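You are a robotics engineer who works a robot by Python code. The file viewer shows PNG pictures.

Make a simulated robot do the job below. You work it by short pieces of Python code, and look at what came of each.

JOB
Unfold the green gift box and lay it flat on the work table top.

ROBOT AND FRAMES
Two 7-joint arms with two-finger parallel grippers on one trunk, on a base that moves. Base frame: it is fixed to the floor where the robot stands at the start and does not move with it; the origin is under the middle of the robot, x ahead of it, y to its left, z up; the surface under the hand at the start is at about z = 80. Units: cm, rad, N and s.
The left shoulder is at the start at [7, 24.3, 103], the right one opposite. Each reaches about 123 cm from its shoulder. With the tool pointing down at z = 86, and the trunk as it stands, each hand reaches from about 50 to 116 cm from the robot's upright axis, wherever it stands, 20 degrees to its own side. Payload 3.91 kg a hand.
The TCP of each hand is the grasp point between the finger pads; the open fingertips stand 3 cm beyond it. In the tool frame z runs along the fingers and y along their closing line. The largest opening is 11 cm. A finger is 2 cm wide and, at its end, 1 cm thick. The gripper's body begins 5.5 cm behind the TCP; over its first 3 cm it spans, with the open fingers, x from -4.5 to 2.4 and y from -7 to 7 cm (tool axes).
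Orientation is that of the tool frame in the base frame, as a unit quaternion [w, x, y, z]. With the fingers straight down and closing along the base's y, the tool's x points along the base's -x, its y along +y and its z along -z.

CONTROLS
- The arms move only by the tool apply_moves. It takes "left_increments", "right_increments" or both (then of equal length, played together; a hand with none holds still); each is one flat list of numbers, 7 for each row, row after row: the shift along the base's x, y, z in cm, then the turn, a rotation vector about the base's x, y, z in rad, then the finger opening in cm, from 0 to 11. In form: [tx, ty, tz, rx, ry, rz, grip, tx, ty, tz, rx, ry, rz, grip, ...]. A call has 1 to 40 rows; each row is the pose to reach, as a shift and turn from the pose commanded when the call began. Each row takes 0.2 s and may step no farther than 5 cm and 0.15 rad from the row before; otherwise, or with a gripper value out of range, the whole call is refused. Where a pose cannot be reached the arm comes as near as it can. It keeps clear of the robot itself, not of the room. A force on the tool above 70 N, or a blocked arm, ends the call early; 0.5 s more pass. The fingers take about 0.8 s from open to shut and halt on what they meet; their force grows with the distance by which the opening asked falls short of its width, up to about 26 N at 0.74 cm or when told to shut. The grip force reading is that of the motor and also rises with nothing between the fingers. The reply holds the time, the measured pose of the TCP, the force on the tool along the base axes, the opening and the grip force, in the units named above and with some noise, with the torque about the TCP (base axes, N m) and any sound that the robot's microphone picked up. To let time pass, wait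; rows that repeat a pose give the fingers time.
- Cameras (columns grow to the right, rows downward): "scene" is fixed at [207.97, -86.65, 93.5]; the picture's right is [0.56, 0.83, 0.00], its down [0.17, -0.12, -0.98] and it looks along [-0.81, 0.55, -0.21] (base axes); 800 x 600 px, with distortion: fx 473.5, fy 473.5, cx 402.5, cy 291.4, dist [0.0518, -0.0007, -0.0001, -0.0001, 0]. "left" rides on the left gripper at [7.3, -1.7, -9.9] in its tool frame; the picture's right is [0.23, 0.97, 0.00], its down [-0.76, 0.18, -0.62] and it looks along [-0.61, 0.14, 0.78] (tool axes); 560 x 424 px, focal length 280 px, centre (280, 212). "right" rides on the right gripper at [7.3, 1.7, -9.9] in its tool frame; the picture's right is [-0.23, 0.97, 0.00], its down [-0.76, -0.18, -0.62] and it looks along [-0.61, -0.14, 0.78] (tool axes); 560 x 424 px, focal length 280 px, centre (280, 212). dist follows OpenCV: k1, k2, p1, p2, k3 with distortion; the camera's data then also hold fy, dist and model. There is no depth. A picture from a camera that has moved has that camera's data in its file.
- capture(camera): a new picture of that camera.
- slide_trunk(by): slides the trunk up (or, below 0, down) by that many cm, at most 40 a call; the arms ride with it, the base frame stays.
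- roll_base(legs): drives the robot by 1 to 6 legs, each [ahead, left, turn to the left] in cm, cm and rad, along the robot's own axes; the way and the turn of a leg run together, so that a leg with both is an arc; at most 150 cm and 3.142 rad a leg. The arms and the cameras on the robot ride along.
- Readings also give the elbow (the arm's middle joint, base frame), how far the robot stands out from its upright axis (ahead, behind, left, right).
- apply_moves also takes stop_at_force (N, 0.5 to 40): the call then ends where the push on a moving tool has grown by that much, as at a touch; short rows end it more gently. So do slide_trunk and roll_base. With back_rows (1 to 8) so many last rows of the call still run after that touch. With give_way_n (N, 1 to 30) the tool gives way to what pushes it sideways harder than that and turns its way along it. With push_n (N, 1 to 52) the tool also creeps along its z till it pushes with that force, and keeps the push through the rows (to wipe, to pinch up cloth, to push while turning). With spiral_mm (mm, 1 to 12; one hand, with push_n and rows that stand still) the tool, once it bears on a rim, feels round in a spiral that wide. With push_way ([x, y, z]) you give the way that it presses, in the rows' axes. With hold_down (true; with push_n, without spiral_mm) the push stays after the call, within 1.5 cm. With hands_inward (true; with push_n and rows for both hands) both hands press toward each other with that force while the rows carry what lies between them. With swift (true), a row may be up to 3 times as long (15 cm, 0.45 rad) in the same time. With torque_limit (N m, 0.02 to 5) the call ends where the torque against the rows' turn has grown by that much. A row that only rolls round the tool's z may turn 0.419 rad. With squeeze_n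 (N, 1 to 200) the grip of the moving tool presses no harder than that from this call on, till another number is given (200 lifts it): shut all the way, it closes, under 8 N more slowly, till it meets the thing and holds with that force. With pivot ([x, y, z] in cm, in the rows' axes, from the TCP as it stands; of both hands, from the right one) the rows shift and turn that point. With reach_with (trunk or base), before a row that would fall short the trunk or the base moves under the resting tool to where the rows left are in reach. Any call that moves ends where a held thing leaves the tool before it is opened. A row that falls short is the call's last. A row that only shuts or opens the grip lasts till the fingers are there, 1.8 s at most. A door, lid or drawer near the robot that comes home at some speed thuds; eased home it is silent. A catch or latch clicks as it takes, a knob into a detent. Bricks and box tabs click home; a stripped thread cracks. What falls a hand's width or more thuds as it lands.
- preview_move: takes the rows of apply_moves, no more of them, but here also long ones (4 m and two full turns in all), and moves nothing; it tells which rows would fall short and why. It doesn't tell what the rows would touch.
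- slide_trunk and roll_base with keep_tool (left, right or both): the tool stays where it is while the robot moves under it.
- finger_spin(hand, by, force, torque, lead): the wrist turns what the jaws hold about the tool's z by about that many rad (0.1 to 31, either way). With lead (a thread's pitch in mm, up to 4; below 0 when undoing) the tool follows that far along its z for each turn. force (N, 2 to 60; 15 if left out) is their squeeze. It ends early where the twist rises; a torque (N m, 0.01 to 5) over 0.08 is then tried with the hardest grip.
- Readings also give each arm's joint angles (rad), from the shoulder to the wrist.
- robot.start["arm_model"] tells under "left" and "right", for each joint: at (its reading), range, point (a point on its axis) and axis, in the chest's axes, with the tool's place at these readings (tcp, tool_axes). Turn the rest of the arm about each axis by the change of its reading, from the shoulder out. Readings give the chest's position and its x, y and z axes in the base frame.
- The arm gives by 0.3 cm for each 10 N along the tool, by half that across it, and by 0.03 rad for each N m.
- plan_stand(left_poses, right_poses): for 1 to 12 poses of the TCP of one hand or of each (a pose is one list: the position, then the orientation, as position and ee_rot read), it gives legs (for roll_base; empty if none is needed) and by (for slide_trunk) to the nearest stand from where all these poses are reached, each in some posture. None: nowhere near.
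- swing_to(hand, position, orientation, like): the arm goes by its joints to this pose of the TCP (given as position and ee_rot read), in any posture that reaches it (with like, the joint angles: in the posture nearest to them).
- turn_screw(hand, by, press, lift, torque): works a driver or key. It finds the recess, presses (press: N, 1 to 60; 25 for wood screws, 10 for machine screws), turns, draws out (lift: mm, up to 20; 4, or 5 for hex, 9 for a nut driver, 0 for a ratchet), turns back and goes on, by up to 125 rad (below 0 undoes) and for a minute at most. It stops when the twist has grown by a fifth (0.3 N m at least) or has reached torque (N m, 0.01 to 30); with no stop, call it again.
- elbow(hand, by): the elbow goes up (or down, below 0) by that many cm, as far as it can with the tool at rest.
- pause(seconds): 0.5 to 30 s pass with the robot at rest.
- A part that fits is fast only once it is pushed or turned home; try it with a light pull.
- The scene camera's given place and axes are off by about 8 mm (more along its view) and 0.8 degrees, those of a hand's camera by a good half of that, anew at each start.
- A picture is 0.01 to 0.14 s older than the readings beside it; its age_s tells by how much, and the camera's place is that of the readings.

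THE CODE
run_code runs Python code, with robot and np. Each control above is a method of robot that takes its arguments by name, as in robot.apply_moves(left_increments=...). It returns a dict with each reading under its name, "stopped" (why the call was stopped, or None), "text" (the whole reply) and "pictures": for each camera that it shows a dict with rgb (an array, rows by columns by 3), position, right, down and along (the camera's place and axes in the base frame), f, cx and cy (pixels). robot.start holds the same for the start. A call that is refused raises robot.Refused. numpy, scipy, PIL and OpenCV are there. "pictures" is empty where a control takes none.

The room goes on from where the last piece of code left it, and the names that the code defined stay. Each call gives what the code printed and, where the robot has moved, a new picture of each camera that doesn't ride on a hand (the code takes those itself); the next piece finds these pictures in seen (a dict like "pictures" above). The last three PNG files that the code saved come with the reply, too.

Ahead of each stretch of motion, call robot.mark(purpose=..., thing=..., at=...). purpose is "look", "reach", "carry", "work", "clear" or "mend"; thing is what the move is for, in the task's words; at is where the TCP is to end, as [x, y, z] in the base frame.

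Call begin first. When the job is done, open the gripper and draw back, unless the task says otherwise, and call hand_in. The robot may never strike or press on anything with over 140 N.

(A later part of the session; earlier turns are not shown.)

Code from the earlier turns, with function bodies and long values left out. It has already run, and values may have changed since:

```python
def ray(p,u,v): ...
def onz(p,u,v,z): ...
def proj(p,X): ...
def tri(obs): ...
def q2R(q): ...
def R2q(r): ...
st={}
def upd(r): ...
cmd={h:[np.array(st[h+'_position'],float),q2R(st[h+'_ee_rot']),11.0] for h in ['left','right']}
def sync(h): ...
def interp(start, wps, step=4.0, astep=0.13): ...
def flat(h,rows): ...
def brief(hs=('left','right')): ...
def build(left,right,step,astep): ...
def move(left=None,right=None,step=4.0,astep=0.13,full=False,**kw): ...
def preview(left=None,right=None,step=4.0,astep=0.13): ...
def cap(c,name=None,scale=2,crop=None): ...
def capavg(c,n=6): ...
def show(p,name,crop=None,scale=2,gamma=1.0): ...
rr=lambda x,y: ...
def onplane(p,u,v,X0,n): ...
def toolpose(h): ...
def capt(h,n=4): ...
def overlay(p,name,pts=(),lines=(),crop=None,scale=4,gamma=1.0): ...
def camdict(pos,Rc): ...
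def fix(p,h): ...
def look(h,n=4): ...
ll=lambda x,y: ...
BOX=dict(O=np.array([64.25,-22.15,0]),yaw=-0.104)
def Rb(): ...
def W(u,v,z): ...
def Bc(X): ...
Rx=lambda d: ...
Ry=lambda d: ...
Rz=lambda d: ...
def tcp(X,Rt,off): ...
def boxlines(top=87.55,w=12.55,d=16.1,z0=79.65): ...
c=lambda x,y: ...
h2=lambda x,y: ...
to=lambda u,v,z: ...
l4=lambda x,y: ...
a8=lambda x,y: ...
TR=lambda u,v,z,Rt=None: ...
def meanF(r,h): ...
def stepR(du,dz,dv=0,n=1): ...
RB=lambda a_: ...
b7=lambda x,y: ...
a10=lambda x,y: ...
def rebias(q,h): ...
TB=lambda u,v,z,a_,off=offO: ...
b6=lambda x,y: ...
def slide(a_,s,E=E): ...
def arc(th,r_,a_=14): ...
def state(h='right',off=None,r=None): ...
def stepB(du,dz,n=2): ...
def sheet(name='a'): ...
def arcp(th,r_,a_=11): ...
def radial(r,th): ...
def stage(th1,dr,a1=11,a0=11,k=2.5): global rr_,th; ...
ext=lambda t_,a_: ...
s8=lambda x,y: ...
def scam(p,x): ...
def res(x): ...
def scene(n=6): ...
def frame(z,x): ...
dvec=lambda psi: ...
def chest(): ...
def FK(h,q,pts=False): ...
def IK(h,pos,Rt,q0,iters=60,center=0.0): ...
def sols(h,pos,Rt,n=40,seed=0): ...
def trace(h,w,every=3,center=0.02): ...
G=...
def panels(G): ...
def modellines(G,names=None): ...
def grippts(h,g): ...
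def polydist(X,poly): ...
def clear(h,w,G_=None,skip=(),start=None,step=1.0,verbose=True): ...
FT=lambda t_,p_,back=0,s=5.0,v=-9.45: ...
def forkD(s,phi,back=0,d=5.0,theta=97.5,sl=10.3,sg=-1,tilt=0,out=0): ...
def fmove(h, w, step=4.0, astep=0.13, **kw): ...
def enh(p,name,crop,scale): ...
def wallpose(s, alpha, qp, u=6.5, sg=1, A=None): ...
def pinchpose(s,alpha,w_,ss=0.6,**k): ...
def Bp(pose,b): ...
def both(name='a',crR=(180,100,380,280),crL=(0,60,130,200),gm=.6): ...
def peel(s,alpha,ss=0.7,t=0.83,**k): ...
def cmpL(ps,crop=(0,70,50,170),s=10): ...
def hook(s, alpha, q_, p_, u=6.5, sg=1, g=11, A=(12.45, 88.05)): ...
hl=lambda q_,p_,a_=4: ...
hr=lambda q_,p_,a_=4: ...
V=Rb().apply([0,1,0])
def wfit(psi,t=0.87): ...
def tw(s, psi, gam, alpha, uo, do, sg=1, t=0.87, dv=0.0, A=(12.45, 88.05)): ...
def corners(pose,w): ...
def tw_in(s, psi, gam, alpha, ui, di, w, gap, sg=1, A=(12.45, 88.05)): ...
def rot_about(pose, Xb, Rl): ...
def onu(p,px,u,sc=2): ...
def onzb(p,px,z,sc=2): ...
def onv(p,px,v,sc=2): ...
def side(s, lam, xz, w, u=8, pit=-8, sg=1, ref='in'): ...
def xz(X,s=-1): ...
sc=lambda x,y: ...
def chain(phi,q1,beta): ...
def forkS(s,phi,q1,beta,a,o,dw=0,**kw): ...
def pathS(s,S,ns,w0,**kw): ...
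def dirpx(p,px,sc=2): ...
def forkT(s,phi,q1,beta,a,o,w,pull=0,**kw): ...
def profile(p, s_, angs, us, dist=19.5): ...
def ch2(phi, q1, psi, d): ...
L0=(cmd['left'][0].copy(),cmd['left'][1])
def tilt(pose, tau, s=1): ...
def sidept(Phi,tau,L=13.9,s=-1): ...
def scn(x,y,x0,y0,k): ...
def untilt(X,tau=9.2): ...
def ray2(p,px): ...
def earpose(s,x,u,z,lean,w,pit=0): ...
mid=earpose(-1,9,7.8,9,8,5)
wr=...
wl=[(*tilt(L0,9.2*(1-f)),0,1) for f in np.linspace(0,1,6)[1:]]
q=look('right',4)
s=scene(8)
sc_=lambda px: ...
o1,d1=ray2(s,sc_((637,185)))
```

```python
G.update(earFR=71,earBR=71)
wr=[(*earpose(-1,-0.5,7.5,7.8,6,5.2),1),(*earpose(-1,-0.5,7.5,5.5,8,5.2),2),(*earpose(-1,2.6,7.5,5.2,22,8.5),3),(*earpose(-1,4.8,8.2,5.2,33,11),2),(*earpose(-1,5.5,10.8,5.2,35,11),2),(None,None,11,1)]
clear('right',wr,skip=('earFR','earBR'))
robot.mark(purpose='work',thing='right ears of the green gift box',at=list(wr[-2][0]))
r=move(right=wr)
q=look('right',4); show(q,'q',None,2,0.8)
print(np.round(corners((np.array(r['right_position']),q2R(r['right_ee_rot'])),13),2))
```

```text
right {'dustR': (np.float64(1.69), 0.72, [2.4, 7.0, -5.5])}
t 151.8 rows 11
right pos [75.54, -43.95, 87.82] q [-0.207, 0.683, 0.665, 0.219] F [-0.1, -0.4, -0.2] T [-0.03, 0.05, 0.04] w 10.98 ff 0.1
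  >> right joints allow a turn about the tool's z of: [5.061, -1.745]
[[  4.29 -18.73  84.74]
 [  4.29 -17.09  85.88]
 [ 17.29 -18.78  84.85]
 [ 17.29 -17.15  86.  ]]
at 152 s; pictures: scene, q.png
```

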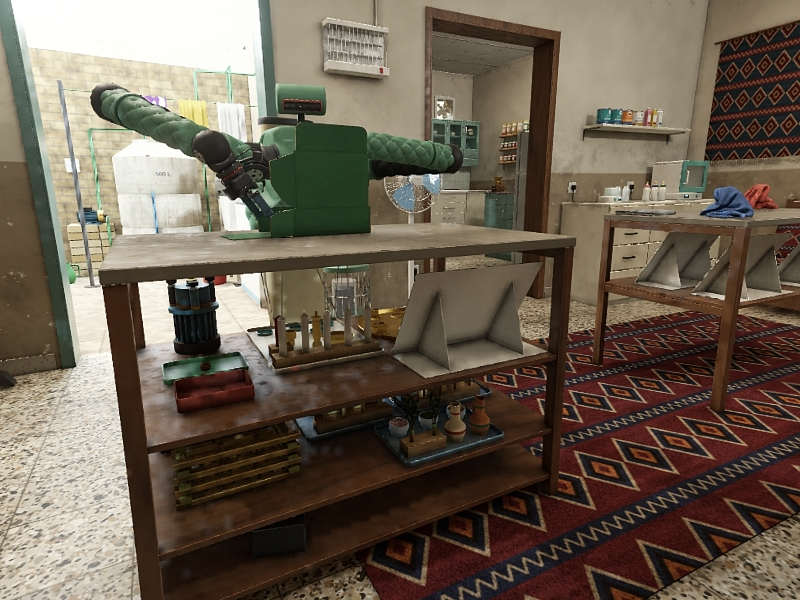

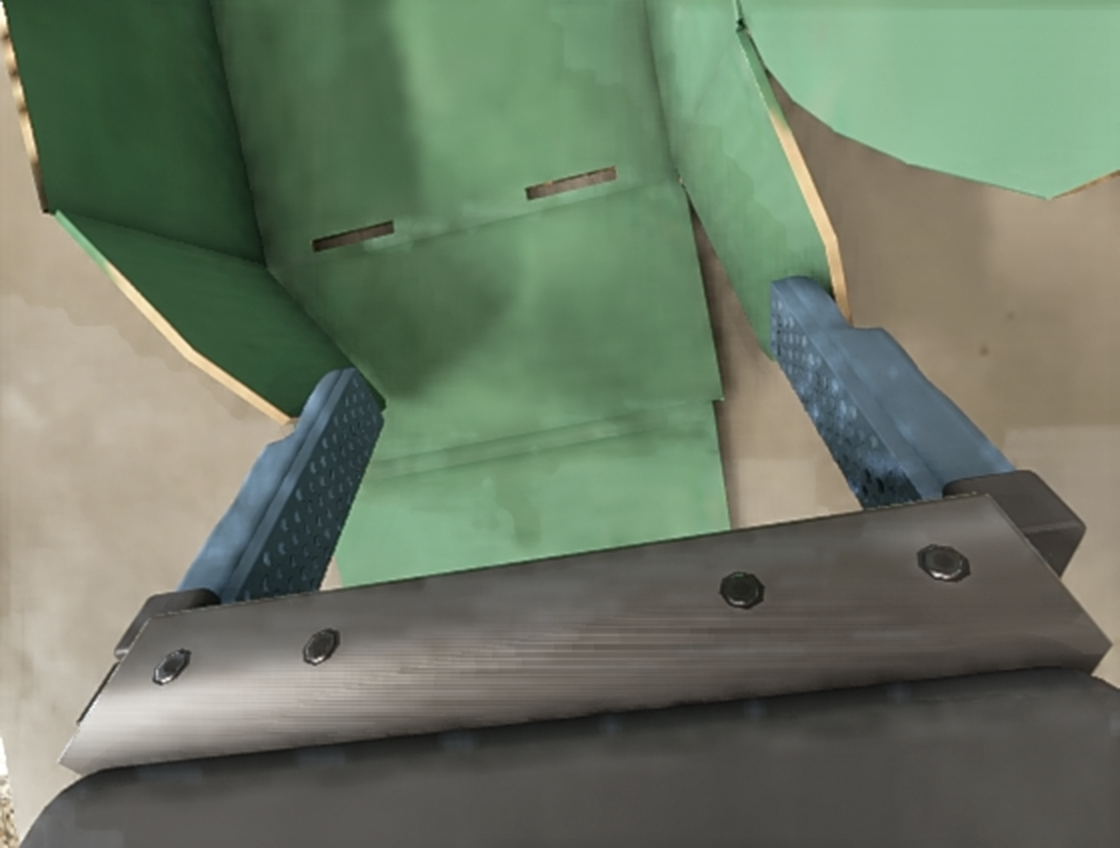

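```python
for z in (87.2,87.5):
    a,b=onzb(q,(742,32),z),onzb(q,(830,238),z); print(np.round(a,2),np.round(b,2),np.degrees(np.arctan2(b[0]-a[0],a[1]-b[1])))
a,b=onzb(q,(684,185),80.45),onzb(q,(760,345),80.45); print(np.round(a,2),np.round(b,2),np.degrees(np.arctan2(b[0]-a[0],a[1]-b[1])))
a,b=onzb(q,(645,0),80.33),onzb(q,(678,170),80.33); print('back crease',np.round(a,2),np.round(b,2))
a,b=onzb(q,(212,0),80.33),onzb(q,(266,262),80.33); print('front crease',np.round(a,2),np.round(b,2))
a,b=onzb(q,(57,213),87.4),onzb(q,(192,355),87.4); print('front ear',np.round(a,2),np.round(b,2))
print(np.round(onzb(q,(48,210),88.0),2),np.round(onzb(q,(8,50),88.0),2), np.round(Bc(q['position']),2))
```

```text
[ 16.29 -11.91  87.2 ] [ 17.4  -16.74  87.2 ] 12.957027176461413
[ 16.21 -12.07  87.5 ] [ 17.29 -16.79  87.5 ] 12.957027176461368
[ 15.51 -12.71  80.45] [ 17.08 -18.59  80.45] 14.98606806718886
back crease [15.32 -6.32 80.33] [ 15.42 -12.13  80.33]
front crease [-0.21 -2.03 80.33] [ -0.27 -11.88  80.33]
front ear [ -1.25 -11.95  87.4 ] [  1.66 -16.26  87.4 ]
[ -0.85 -12.15  88.  ] [-0.94 -8.19 88.  ] [ 12.47 -19.14 100.56]
at 152 s; pictures: none, as the robot has not moved
```

```python
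wr=[(*earpose(-1,5.5,4.05,5.2,35,11),4),(None,None,11,1)]
r=move(right=wr)
q=look('right',4); show(q,'q',None,2,0.8)
```

```text
t 153.8 rows 5
right pos [69.0, -43.67, 88.06] q [-0.207, 0.683, 0.665, 0.219] F [0.0, 0.5, 1.1] T [-0.01, -0.02, -0.05] w 10.98 ff 0.1
  >> right joints allow a turn about the tool's z of: [5.061, -1.745]
at 154 s; pictures: scene, q.png
```

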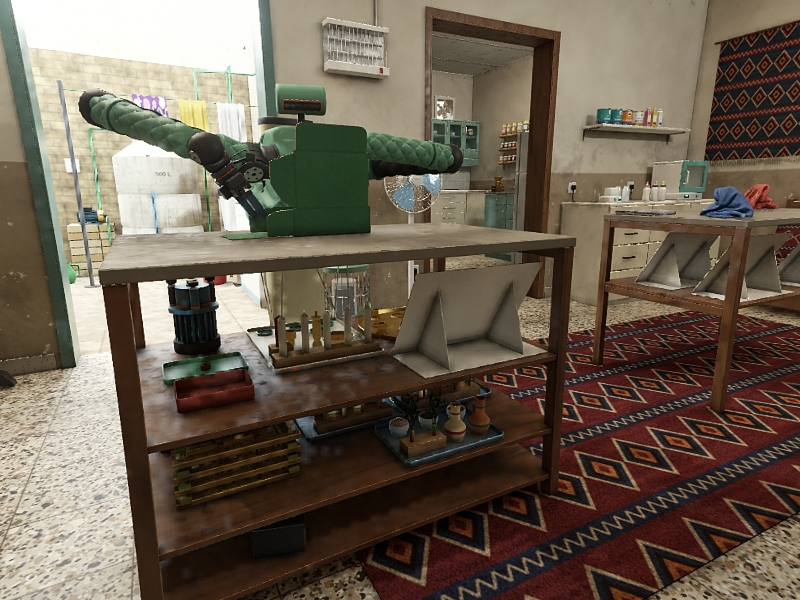

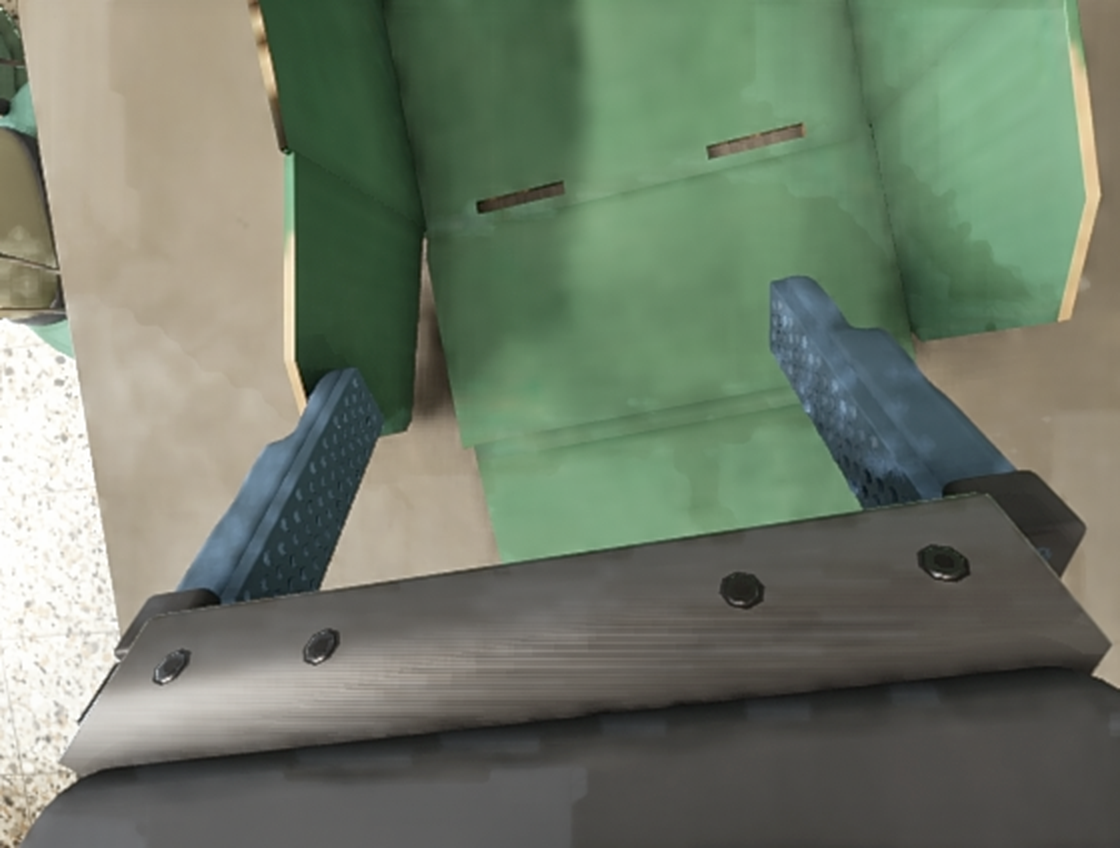

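```python
def ang(a,b): return round(np.degrees(np.arctan2(b[0]-a[0],abs(a[1]-b[1]))),1)
a,b=onzb(q,(290,155),87.4),onzb(q,(290,360),87.4); print('front ear top',np.round(a,2),np.round(b,2),ang(a,b))
a,b=onzb(q,(423,238),80.45),onzb(q,(411,420),80.45); print('front ear bot',np.round(a,2),np.round(b,2),ang(a,b))
a,b=onzb(q,(1070,5),87.4),onzb(q,(1092,195),87.4); print('back ear top',np.round(a,2),np.round(b,2),ang(a,b))
a,b=onzb(q,(385,0),80.33),onzb(q,(424,228),80.33); print('front crease',np.round(a,2),np.round(b,2),ang(a,b))
a,b=onzb(q,(848,0),80.33),onzb(q,(872,125),80.33); print('back crease',np.round(a,2),np.round(b,2),ang(a,b))
print([np.round(onzb(q,px,80.33),2) for px in [(464,447),(477,447),(600,190),(600,421),(600,437)]])
l=look('left',3); print([np.round(onzb(l,px,88.05),2) for px in [(594,232),(643,218)]]); show(l,'l',None,2,0.8)
print(st['left_joint_angles'] if 'left_joint_angles' in st else [k for k in st if k.startswith('left')])
```

```text
front ear top [ -1.15 -11.94  87.4 ] [ -2.29 -16.83  87.4 ] -13.1
front ear bot [ -0.44 -12.33  80.45] [ -2.31 -18.81  80.45] -16.1
back ear top [ 16.26 -13.12  87.4 ] [ 16.16 -17.02  87.4 ] -1.5
front crease [-0.11 -3.72 80.33] [ -0.37 -11.94  80.33] -1.8
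back crease [15.31 -8.   80.33] [ 15.42 -12.13  80.33] 1.5
[array([ -0.53, -20.19,  80.33]), array([ -0.03, -20.28,  80.33]), array([  6.22, -12.1 ,  80.33]), array([  4.69, -20.16,  80.33]), array([  4.58, -20.74,  80.33])]
[array([-0.12, 11.71, 88.05]), array([-0.56, 12.5 , 88.05])]
['left_position', 'left_ee_rot', 'left_force', 'left_torque', 'left_gripper_width', 'left_finger_force', 'left_joint angles', 'left_elbow', 'left_mean force', "left joints allow a turn about the tool's z of", 'left_still pressing with']
at 154 s; pictures: l.png
```

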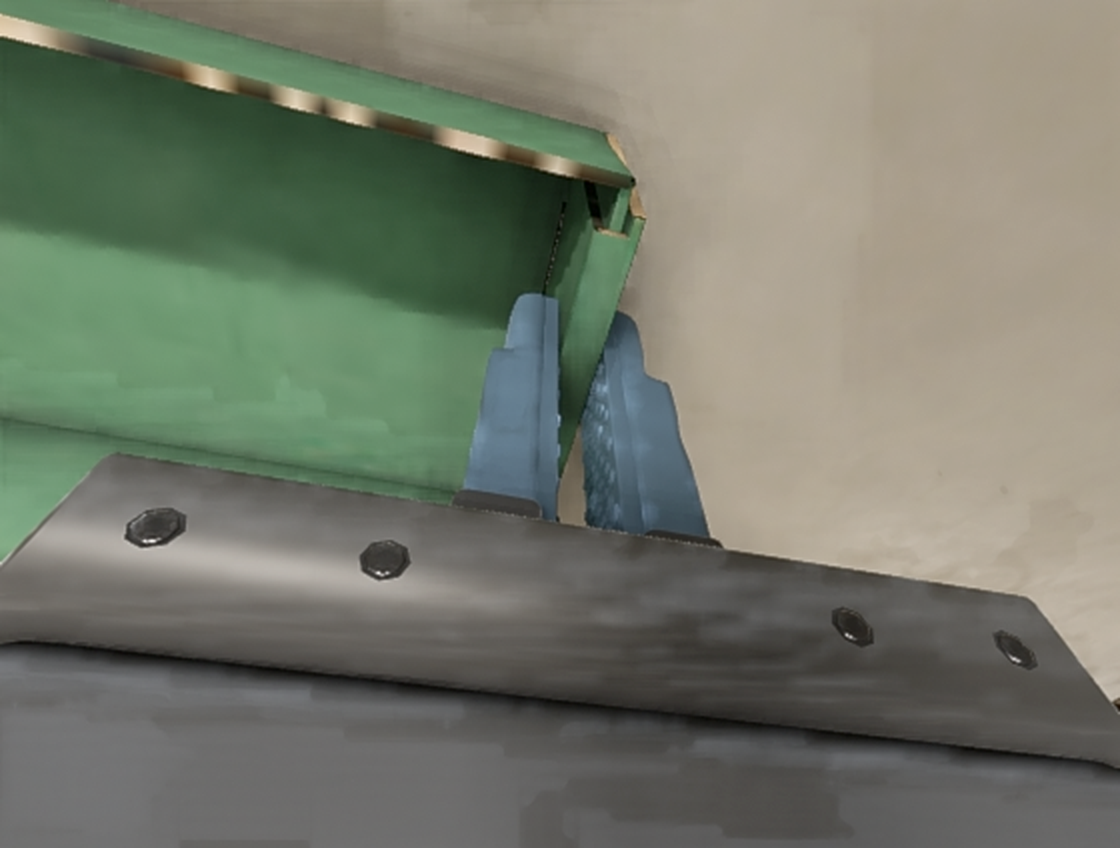

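```python
O_new=W(-0.47,0,0); BOX['O']=np.array([O_new[0],O_new[1],0.])
G.update(earFR=1,earBR=1)
hold=earpose(-1,4.0,8.0,0.12,0,9.0)
wr=[(*earpose(-1,4.8,7.5,3.0,14,9.5),3),(*earpose(-1,4.0,8.0,0.7,0,9.0),3),(hold[0]-[0,0,0.45],hold[1],9.0,3),(None,None,9.0,2)]
clear('right',wr,skip=('outR','table','floor','stripR','innerR'))
def flapL(ub,v,z,w=11):
    # rear finger's back face at u=ub, finger's middle at v
    return (W(ub-1-w/2,v,z+3),frame([0,0,-1],[0,-1,0]),w)
p_=cmd['left'][0]; r_=cmd['left'][1]
st0=flapL(11.5,10.2,94.3)
wl=[(p_+[0,0,0.4],r_,2.5,2),(p_+[0,0,3.6],r_,4,2),(W(2.6,10.8,96.0),Rz(45)*r_,8,6),(*st0,6)]
clear('left',wl,skip=('outL','stripL','innerL','earFL'))
sw=[(*flapL(12.6,14.3,94.3),2),(*flapL(14.8,17.0,94.1),2),(*flapL(17.4,18.2,93.8),2),(*flapL(19.9,18.2,93.4),2)]
preview(left=wl+sw,right=wr)
robot.mark(purpose='reach',thing='flat right wall of the green gift box, to hold it',at=list(hold[0]))
r=move(right=wr); print(meanF(r,'right'))
```

```text
right {'dustR': (np.float64(1.51), 0.76, [2.4, 7.0, -7.0]), 'earBR': (np.float64(1.45), 1.0, [-1.7, 7.0, -5.5]), 'earFR': (np.float64(-0.09), 0.18, [1.0, -6.2, 1.0])}
left {'dustL': (np.float64(0.9), 0.85, [-4.5, -7.0, -5.5])}
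every row is in reach
t 156.1 rows 11
right pos [72.5, -40.5, 83.23] q [0.001, 0.716, 0.698, 0.0] F [-2.6, -2.7, 9.3] T [-0.06, 0.26, 0.03] w 8.98 ff 0.0
  >> left_mean force: [0.77, -0.24, 7.08]
  >> right_mean force: [-0.87, -1.68, 8.41]
  >> right joints allow a turn about the tool's z of: [4.014, -2.094]
[-0.83 -1.7   8.41]
at 156 s; pictures: scene
```

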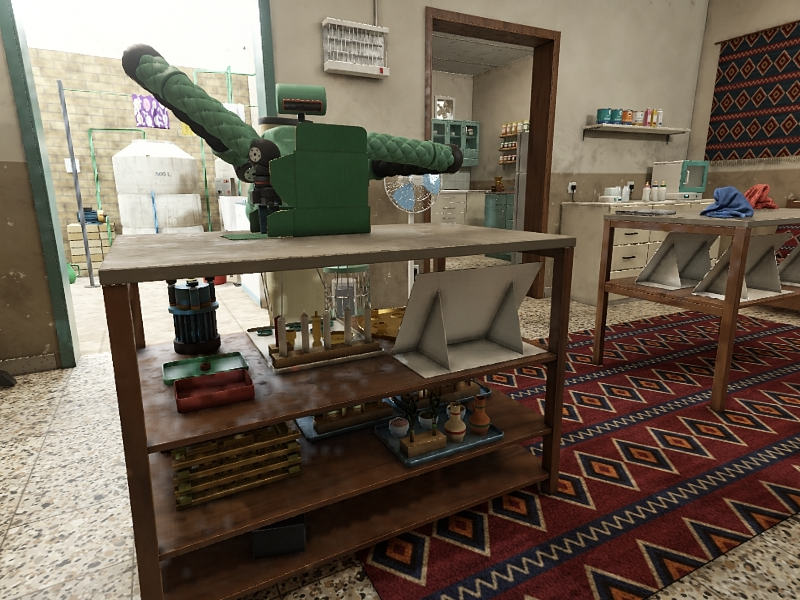

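```python
robot.mark(purpose='reach',thing='left dust flap',at=list(st0[0]))
st0=flapL(11.3,10.4,94.5)
wl=[(p_+[0,0,0.4],r_,2.5,2),(p_+[0,0,3.8],r_,4,2),(W(2.2,10.8,97.0),Rz(45)*r_,8,6),(*st0,6)]
clear('left',wl,skip=('outL','stripL','innerL','earFL'))
r=move(left=wl)
l=look('left',3); show(l,'l',None,2,0.8)
G.update(dustL=70); overlay(l,'l2',lines=modellines(G,['dustL','lid','stripL','front']),scale=2,gamma=0.8)
```

```text
left {'dustL': (np.float64(1.4), 0.85, [-4.5, -7.0, -5.5])}
t 160.1 rows 18
left pos [69.78, -13.52, 97.22] q [-0.004, -0.7, 0.714, 0.003] F [0.2, -0.3, 0.3] T [-0.01, 0.0, 0.04] w 10.97 ff 0.0
  >> left joints allow a turn about the tool's z of: [2.793, -3.84]
at 160 s; pictures: scene, l.png, l2.png
```

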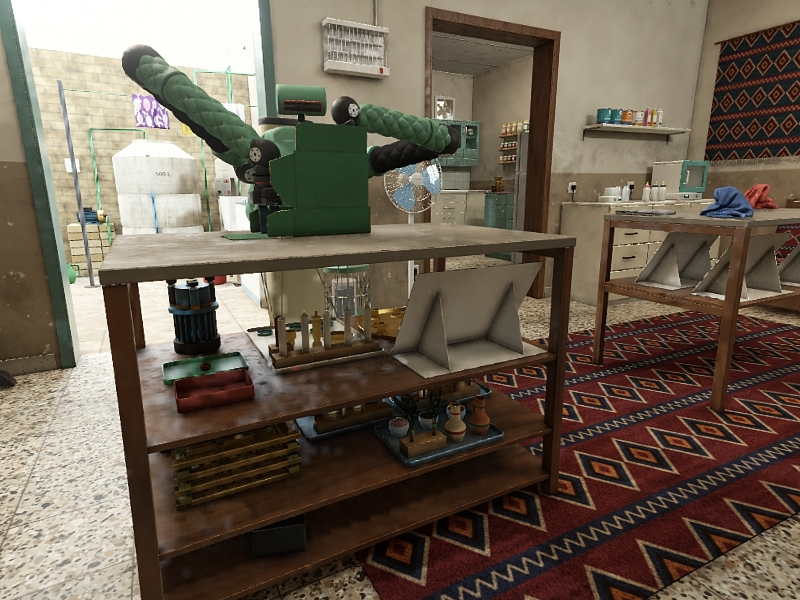

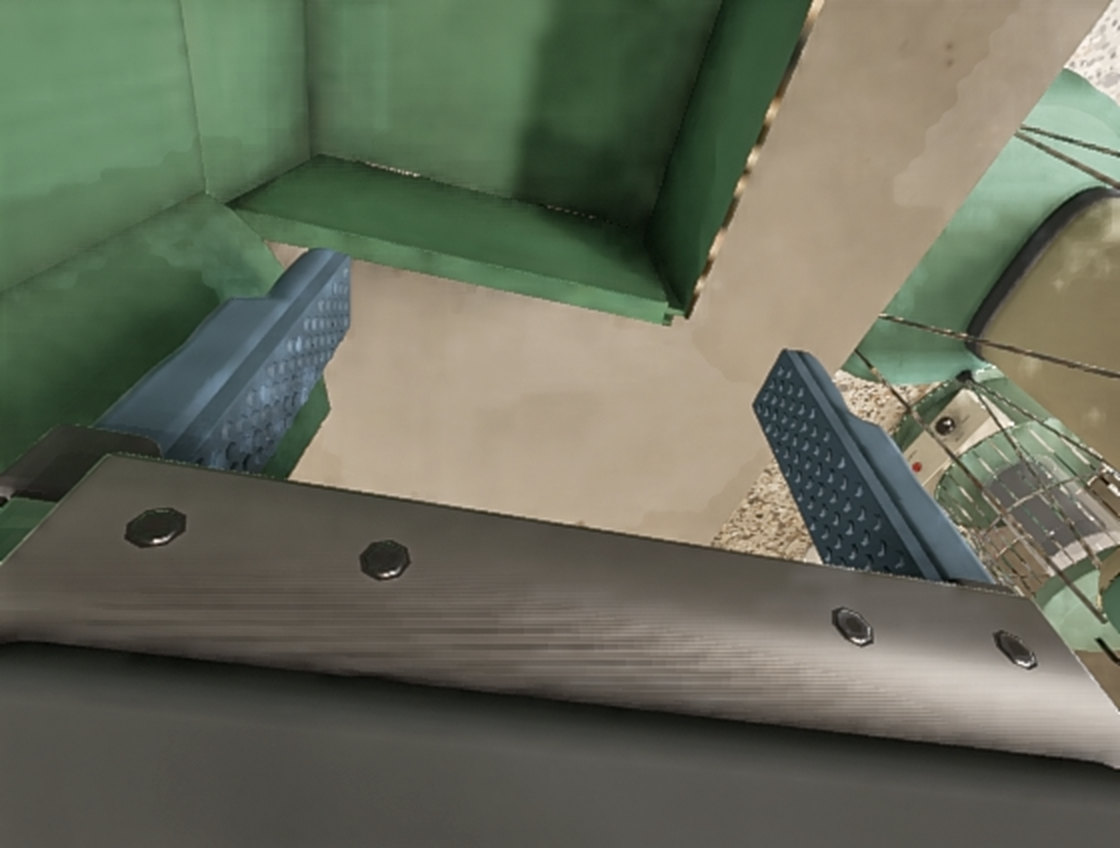

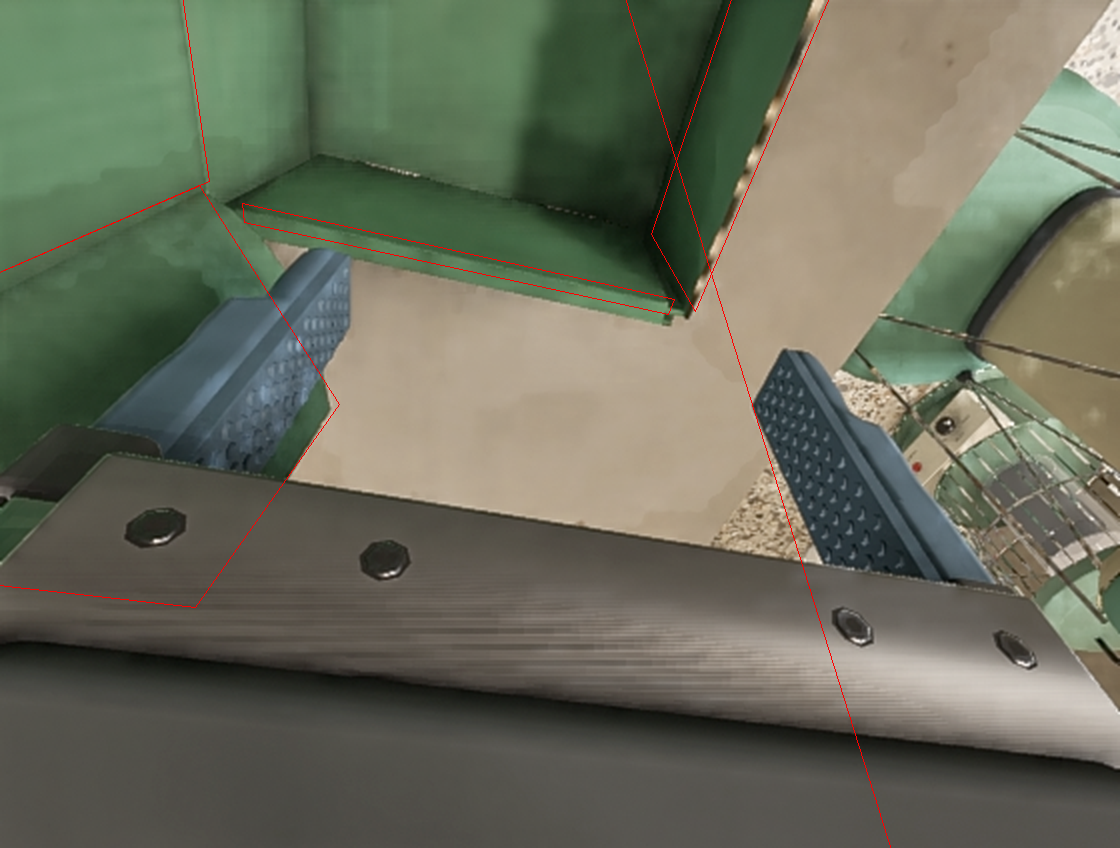

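```python
sw=[(*flapL(12.0,11.6,94.8),1),(*flapL(13.3,14.0,94.7),2),(*flapL(15.4,15.9,94.4),2),(*flapL(17.6,17.5,94.0),2),(*flapL(19.95,18.3,93.7),2),(None,None,11,2)]
robot.mark(purpose='work',thing='left dust flap',at=list(sw[-2][0]))
r=move(left=sw); print(meanF(r,'left'),meanF(r,'right'))
l=look('left',3); show(l,'l',None,2,0.8)
s=scene(6)
G.update(dustL=-16,lid=-10); overlay(s,'s',lines=modellines(G,['dustL','lid','tuck','dustR']),crop=(260,105,420,245),scale=7,gamma=0.8)
```

```text
t 162.6 rows 11
left pos [78.58, -5.76, 96.53] q [-0.005, -0.699, 0.715, 0.004] F [0.3, 0.4, -0.6] T [-0.02, 0.03, 0.0] w 10.96 ff 0.0
  >> left_mean force: [-0.47, -0.07, 0.18]
  >> right_mean force: [-2.03, -1.23, 9.36]
  >> left joints allow a turn about the tool's z of: [2.618, -3.316]
[-0.47 -0.08  0.18] [-2.   -1.28  9.36]
at 163 s; pictures: scene, l.png, s.png
```

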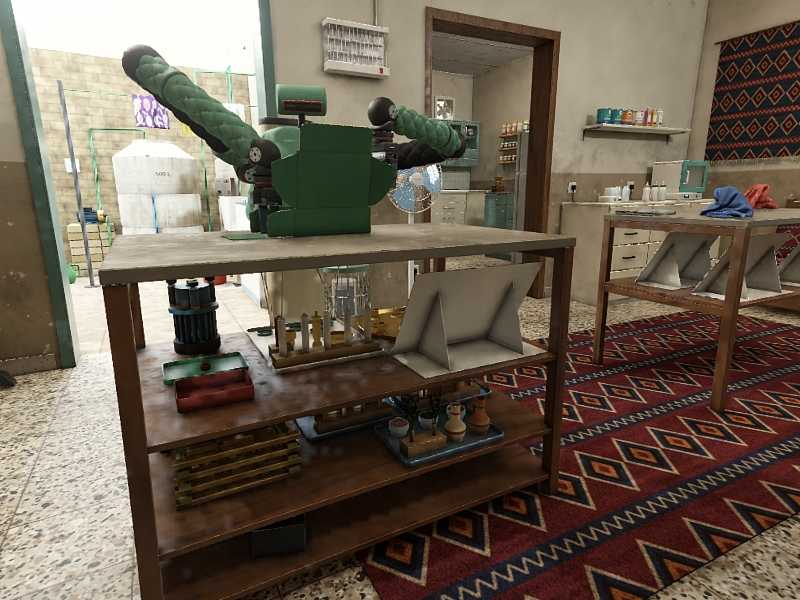

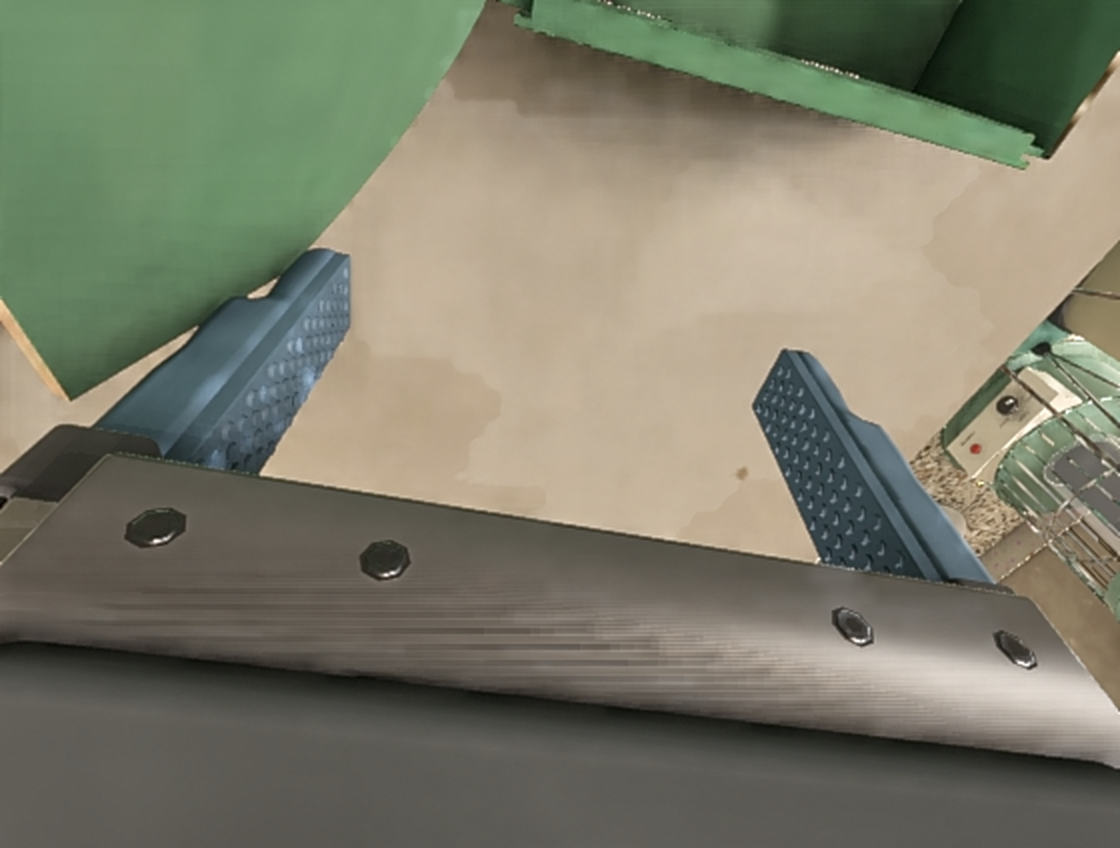

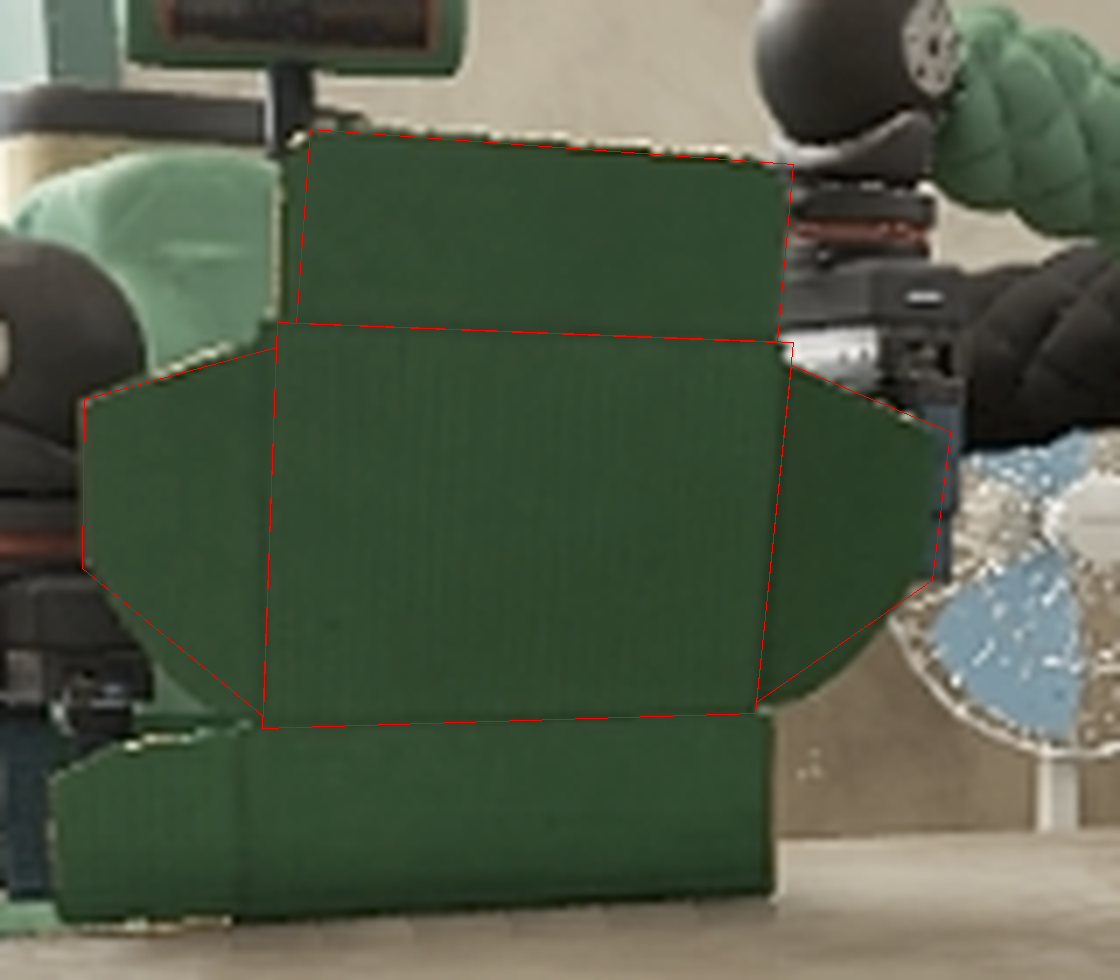

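```python
def tri2(pa,pxa,pb,pxb):
    o1,d1=ray2(pa,pxa); o2,d2=ray2(pb,pxb); t=np.linalg.lstsq(np.stack([d1,-d2],1),o2-o1,rcond=None)[0]
    return (o1+d1*t[0]+o2+d2*t[1])/2, np.linalg.norm(o1+d1*t[0]-o2-d2*t[1])
X,e=tri2(l,(72,398),s,scn(935,432,260,105,7)); print(np.round(X,2),round(e,2))
for z in (99.5,100,100.5): print(np.round(onzb(l,(72,398),z),2))
for px in [(780,342),(262,322),(279,150)]: print([np.round(onv(s,scn(*px,260,105,7),v_),2) for v_ in ((11.3,) if px[0]>500 else (-11.15,-10.4))])
print([np.round(onzb(l,px,88.05),2) for px in [(516,22),(1024,167),(1035,137),(535,0)]])
q=look('right',3); show(q,'q',None,2,0.8)
```

```text
[21.12 17.67 99.6 ] 0.02
[21.21 17.77 99.5 ]
[ 20.78  17.3  100.  ]
[ 20.35  16.84 100.5 ]
[array([ 19.21,  11.3 , 103.16])]
[array([ 19.06, -11.15, 103.16]), array([ 17.1 , -10.4 , 103.32])]
[array([ 21.82, -11.15, 109.04]), array([ 19.91, -10.4 , 109.28])]
[array([16.21, 12.59, 88.05]), array([ 0.44, 12.57, 88.05]), array([ 0.73, 11.79, 88.05]), array([15.81, 12.02, 88.05])]
at 163 s; pictures: q.png
```

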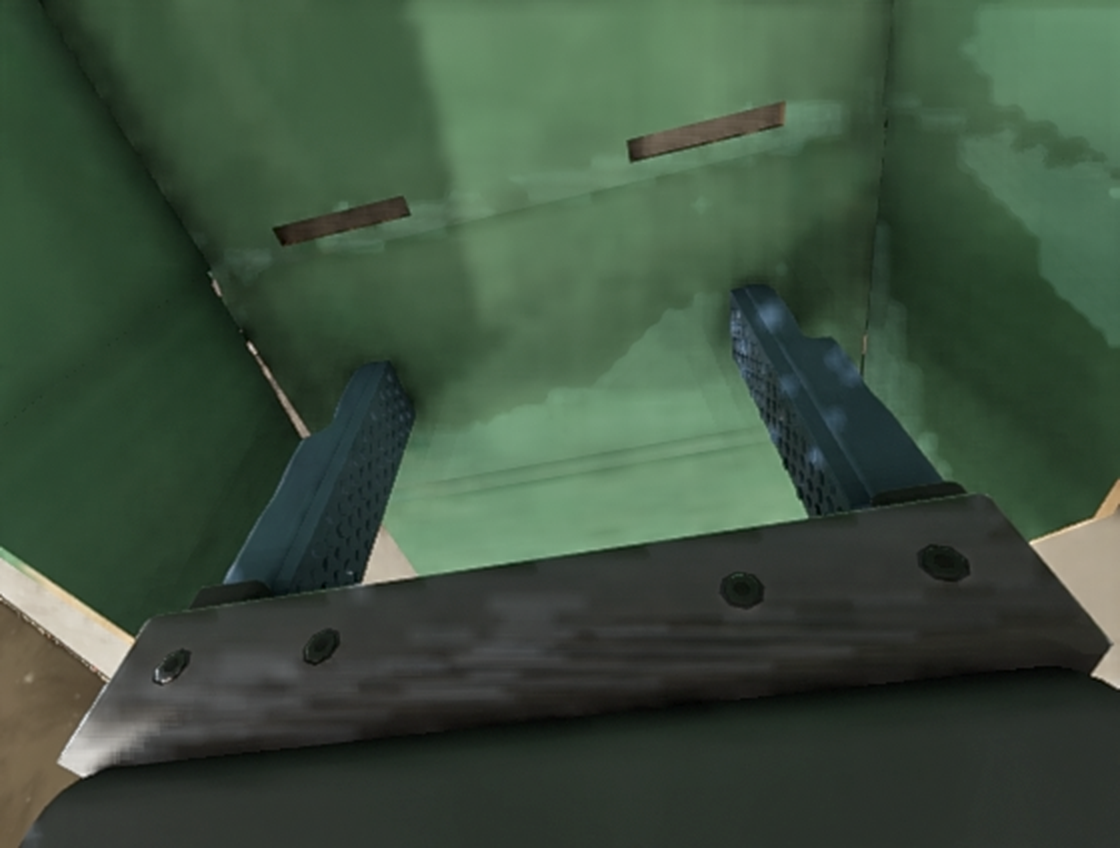

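```python
G.update(dustL=-5,lid=-1)
AL=(12.53,88.05)
PL0=tw(1,50,0,3,7.0,0.65,A=AL); print(np.round(corners(PL0,wfit(50)),2))
up=(PL0[0]+[0,0,2.2],PL0[1])
wl=[(W(9.5,16.5,96.0),Rz(8)*cmd['left'][1],9,3),(*up,5.0,5),(*PL0,5.0,3),(None,None,5.0,1)]
clear('left',wl,skip=('dustL',)); preview(left=wl)
robot.mark(purpose='reach',thing='left side wall of the green gift box',at=list(PL0[0]))
r=move(left=wl,right=[(None,None,9,8),(cmd['right'][0]-[0,0,0.7],None,9,3)])
print(np.round(corners((np.array(r['left_position']),q2R(r['left_ee_rot'])),r['left_gripper_width']),2))
l=look('left',3); show(l,'l',None,2,0.8); l_pre=l
```

```text
[[ 5.71 14.06 87.32]
 [ 7.   12.53 87.4 ]
 [ 2.85 11.66 87.45]
 [ 4.14 10.13 87.53]]
left {'tuck': (np.float64(1.47), 0.05, [9.3, -3.9, -9.0]), 'front': (np.float64(1.93), 0.95, [-1.0, 3.5, 3.0]), 'earBL': (np.float64(1.91), 1.0, [1.0, -3.5, 3.0]), 'earFL': (np.float64(0.48), 0.95, [-1.0, 2.5, 2.5]), 'outL': (np.float64(0.54), 1.0, [1.0, -2.5, 3.0]), 'stripL': (np.float64(0.17), 0.95, [-1.0, 2.5, 2.5]), 'innerL': (np.float64(0.17), 0.95, [-1.0, 2.5, 2.5])}
every row is in reach
t 165.6 rows 12
left pos [70.06, -11.65, 90.21] q [0.027, 0.9, -0.434, 0.011] F [-0.5, 0.1, -0.3] T [-0.01, -0.04, 0.01] w 5.0 ff 0.1
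right pos [72.58, -40.33, 83.26] q [0.001, 0.716, 0.698, 0.001] F [-2.6, 0.0, 26.2] T [0.02, 0.37, 0.03] w 8.98 ff 0.0
  >> left joints allow a turn about the tool's z of: [3.491, -2.443]
  >> right joints allow a turn about the tool's z of: [4.014, -2.094]
[[ 6.21 14.68 87.07]
 [ 7.5  13.15 87.16]
 [ 2.38 11.48 87.27]
 [ 3.66  9.95 87.36]]
at 166 s; pictures: scene, l.png
```

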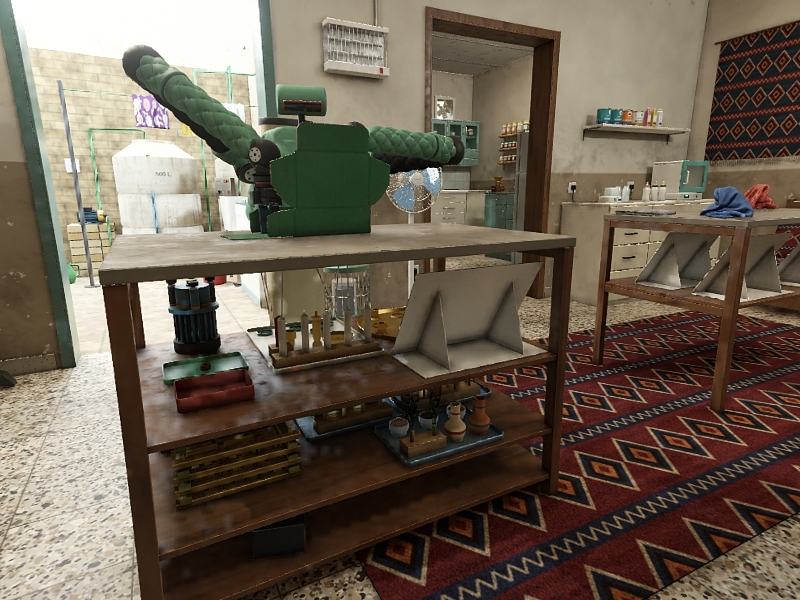

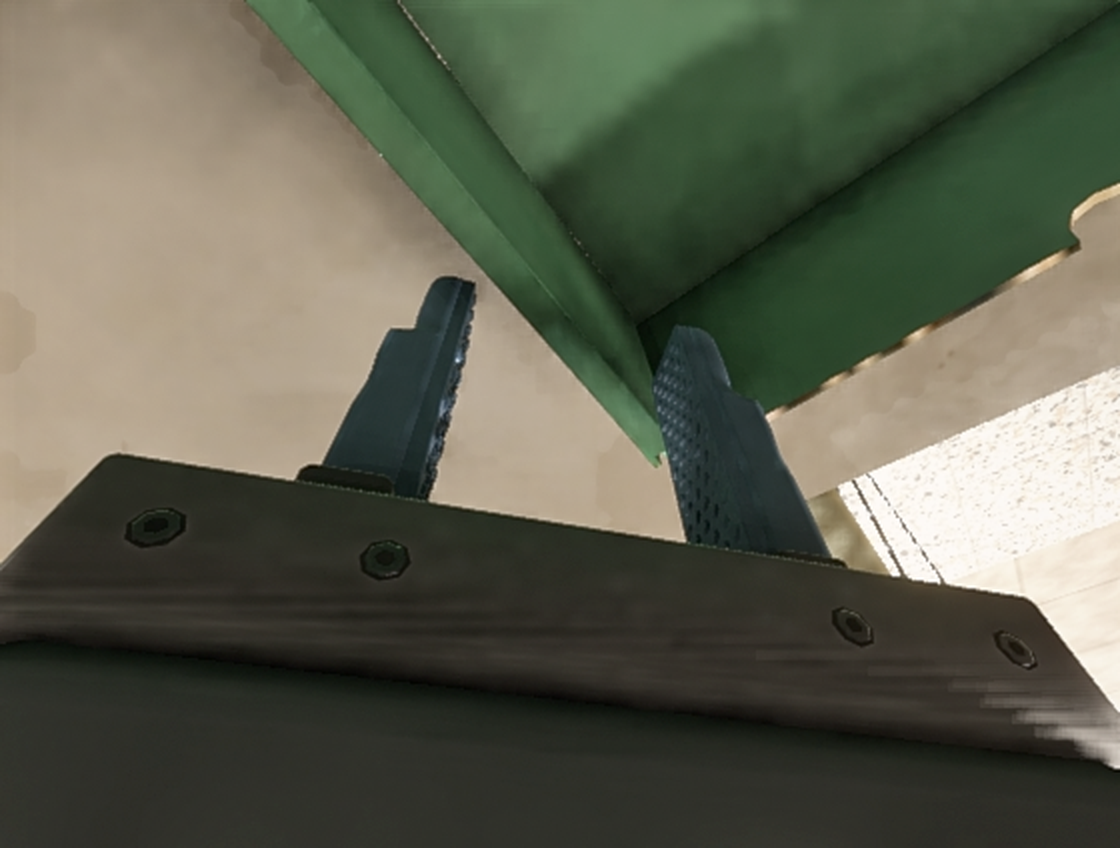

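```python
print([np.round(onzb(l,px,88.05),2) for px in [(248,0),(657,467),(312,0),(655,428)]])
robot.mark(purpose='work',thing='inner panel of the left side wall',at=list(cmd['left'][0]))
Pc=(cmd['left'][0]+[0,0,0.15]-V*0.12,cmd['left'][1])
Pa=rot_about(Pc,(5.0,12.1,87.7),Rz(-4))
Pb=rot_about(Pa,(7.0,12.53,87.7),Ry(6))
Pd=rot_about(rot_about(rot_about(Pb,(7.05,12.53,87.7),Ry(3)),(5.0,12.15,88.0),Rz(-3)),(5.0,12.15,88.1),Rx(-4))
r=move(left=[(*Pc,0,3),(*Pa,0,2),(*Pb,0,3),(*Pd,0,3),(None,None,0,2)],squeeze_n=200)
print(meanF(r,'left'),meanF(r,'right'),Rb().inv().apply(r['left_torque']))
print(np.round(corners((np.array(r['left_position']),q2R(r['left_ee_rot'])),r['left_gripper_width']),2))
l=look('left',4); show(l,'l',None,2,0.8)
```

```text
[array([13.85, 12.4 , 88.05]), array([ 0.44, 12.42, 88.05]), array([13.21, 11.55, 88.05]), array([ 1.69, 11.73, 88.05])]
t 169.0 rows 13
left pos [70.68, -11.65, 90.6] q [0.084, 0.885, -0.456, -0.04] F [5.7, 3.1, -0.8] T [0.49, -0.44, 2.15] w 3.68 ff 25.9
  >> left_mean force: [5.0, 1.85, -1.52]
  >> right_mean force: [-2.78, -3.82, 26.3]
  >> left joints allow a turn about the tool's z of: [3.316, -3.316]
[ 4.95  1.97 -1.52] [-2.68 -3.89 26.3 ] [ 0.5  -0.43  2.15]
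[[ 5.98 14.04 87.31]
 [ 7.18 12.45 87.32]
 [ 3.08 11.87 87.99]
 [ 4.29 10.28 88.  ]]
at 169 s; pictures: scene, l.png
```

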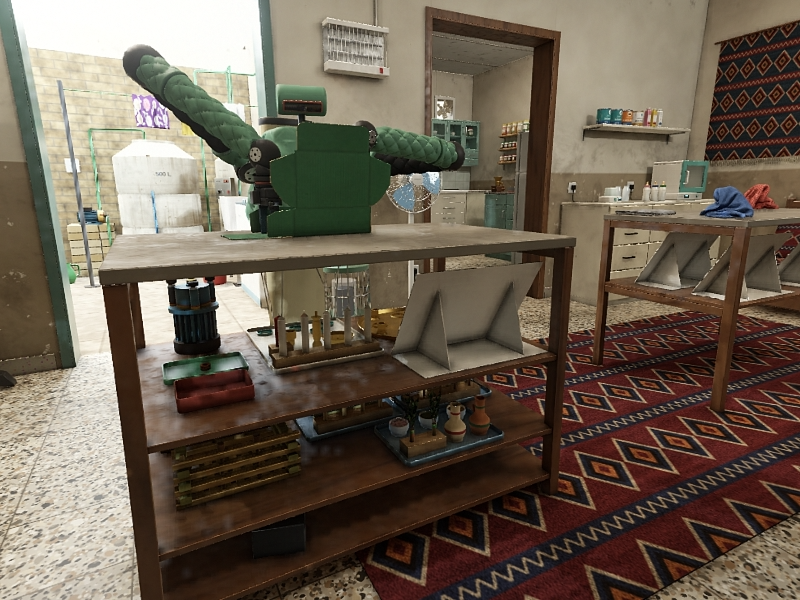

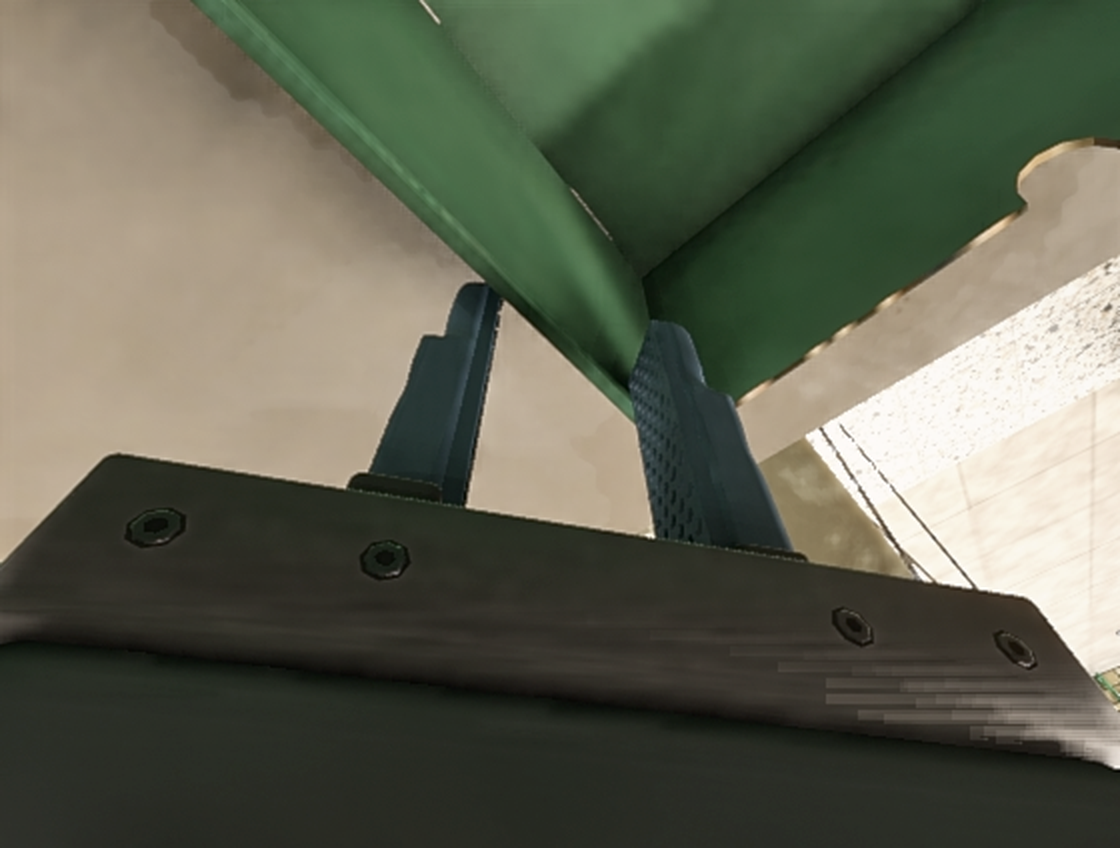

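```python
P_=(cmd['left'][0]+[0,0,0.15]+V*0.6,cmd['left'][1])
P_=rot_about(P_,(7.2,12.5,87.5),Ry(2)); P_=rot_about(P_,(5.2,12.2,88.0),Rz(-1.5)); P_=rot_about(P_,(5.1,12.1,88.4),Rx(-4))
r=move(left=[(*P_,0,4),(None,None,0,2)])
print(meanF(r,'left'),meanF(r,'right'),Rb().inv().apply(r['left_torque']))
print(np.round(corners((np.array(r['left_position']),q2R(r['left_ee_rot'])),r['left_gripper_width']),2))
l=look('left',2); show(l,'l',None,2,0.8)
```

```text
t 173.0 rows 6
left pos [70.81, -10.67, 91.42] q [0.131, 0.861, -0.489, -0.051] F [-4.1, 13.4, 24.1] T [0.02, 0.49, 0.18] w 1.24 ff 21.4
  >> left_mean force: [2.46, 3.79, 8.64]
  >> right_mean force: [-1.32, -4.04, 24.79]
  >> left joints allow a turn about the tool's z of: [3.316, -3.491]
[2.36 3.85 8.64] [-1.22 -4.07 24.79] [0.01 0.49 0.18]
[[ 5.   14.1  88.33]
 [ 6.08 12.42 88.41]
 [ 3.99 13.47 88.67]
 [ 5.07 11.79 88.75]]
at 173 s; pictures: scene, l.png
```

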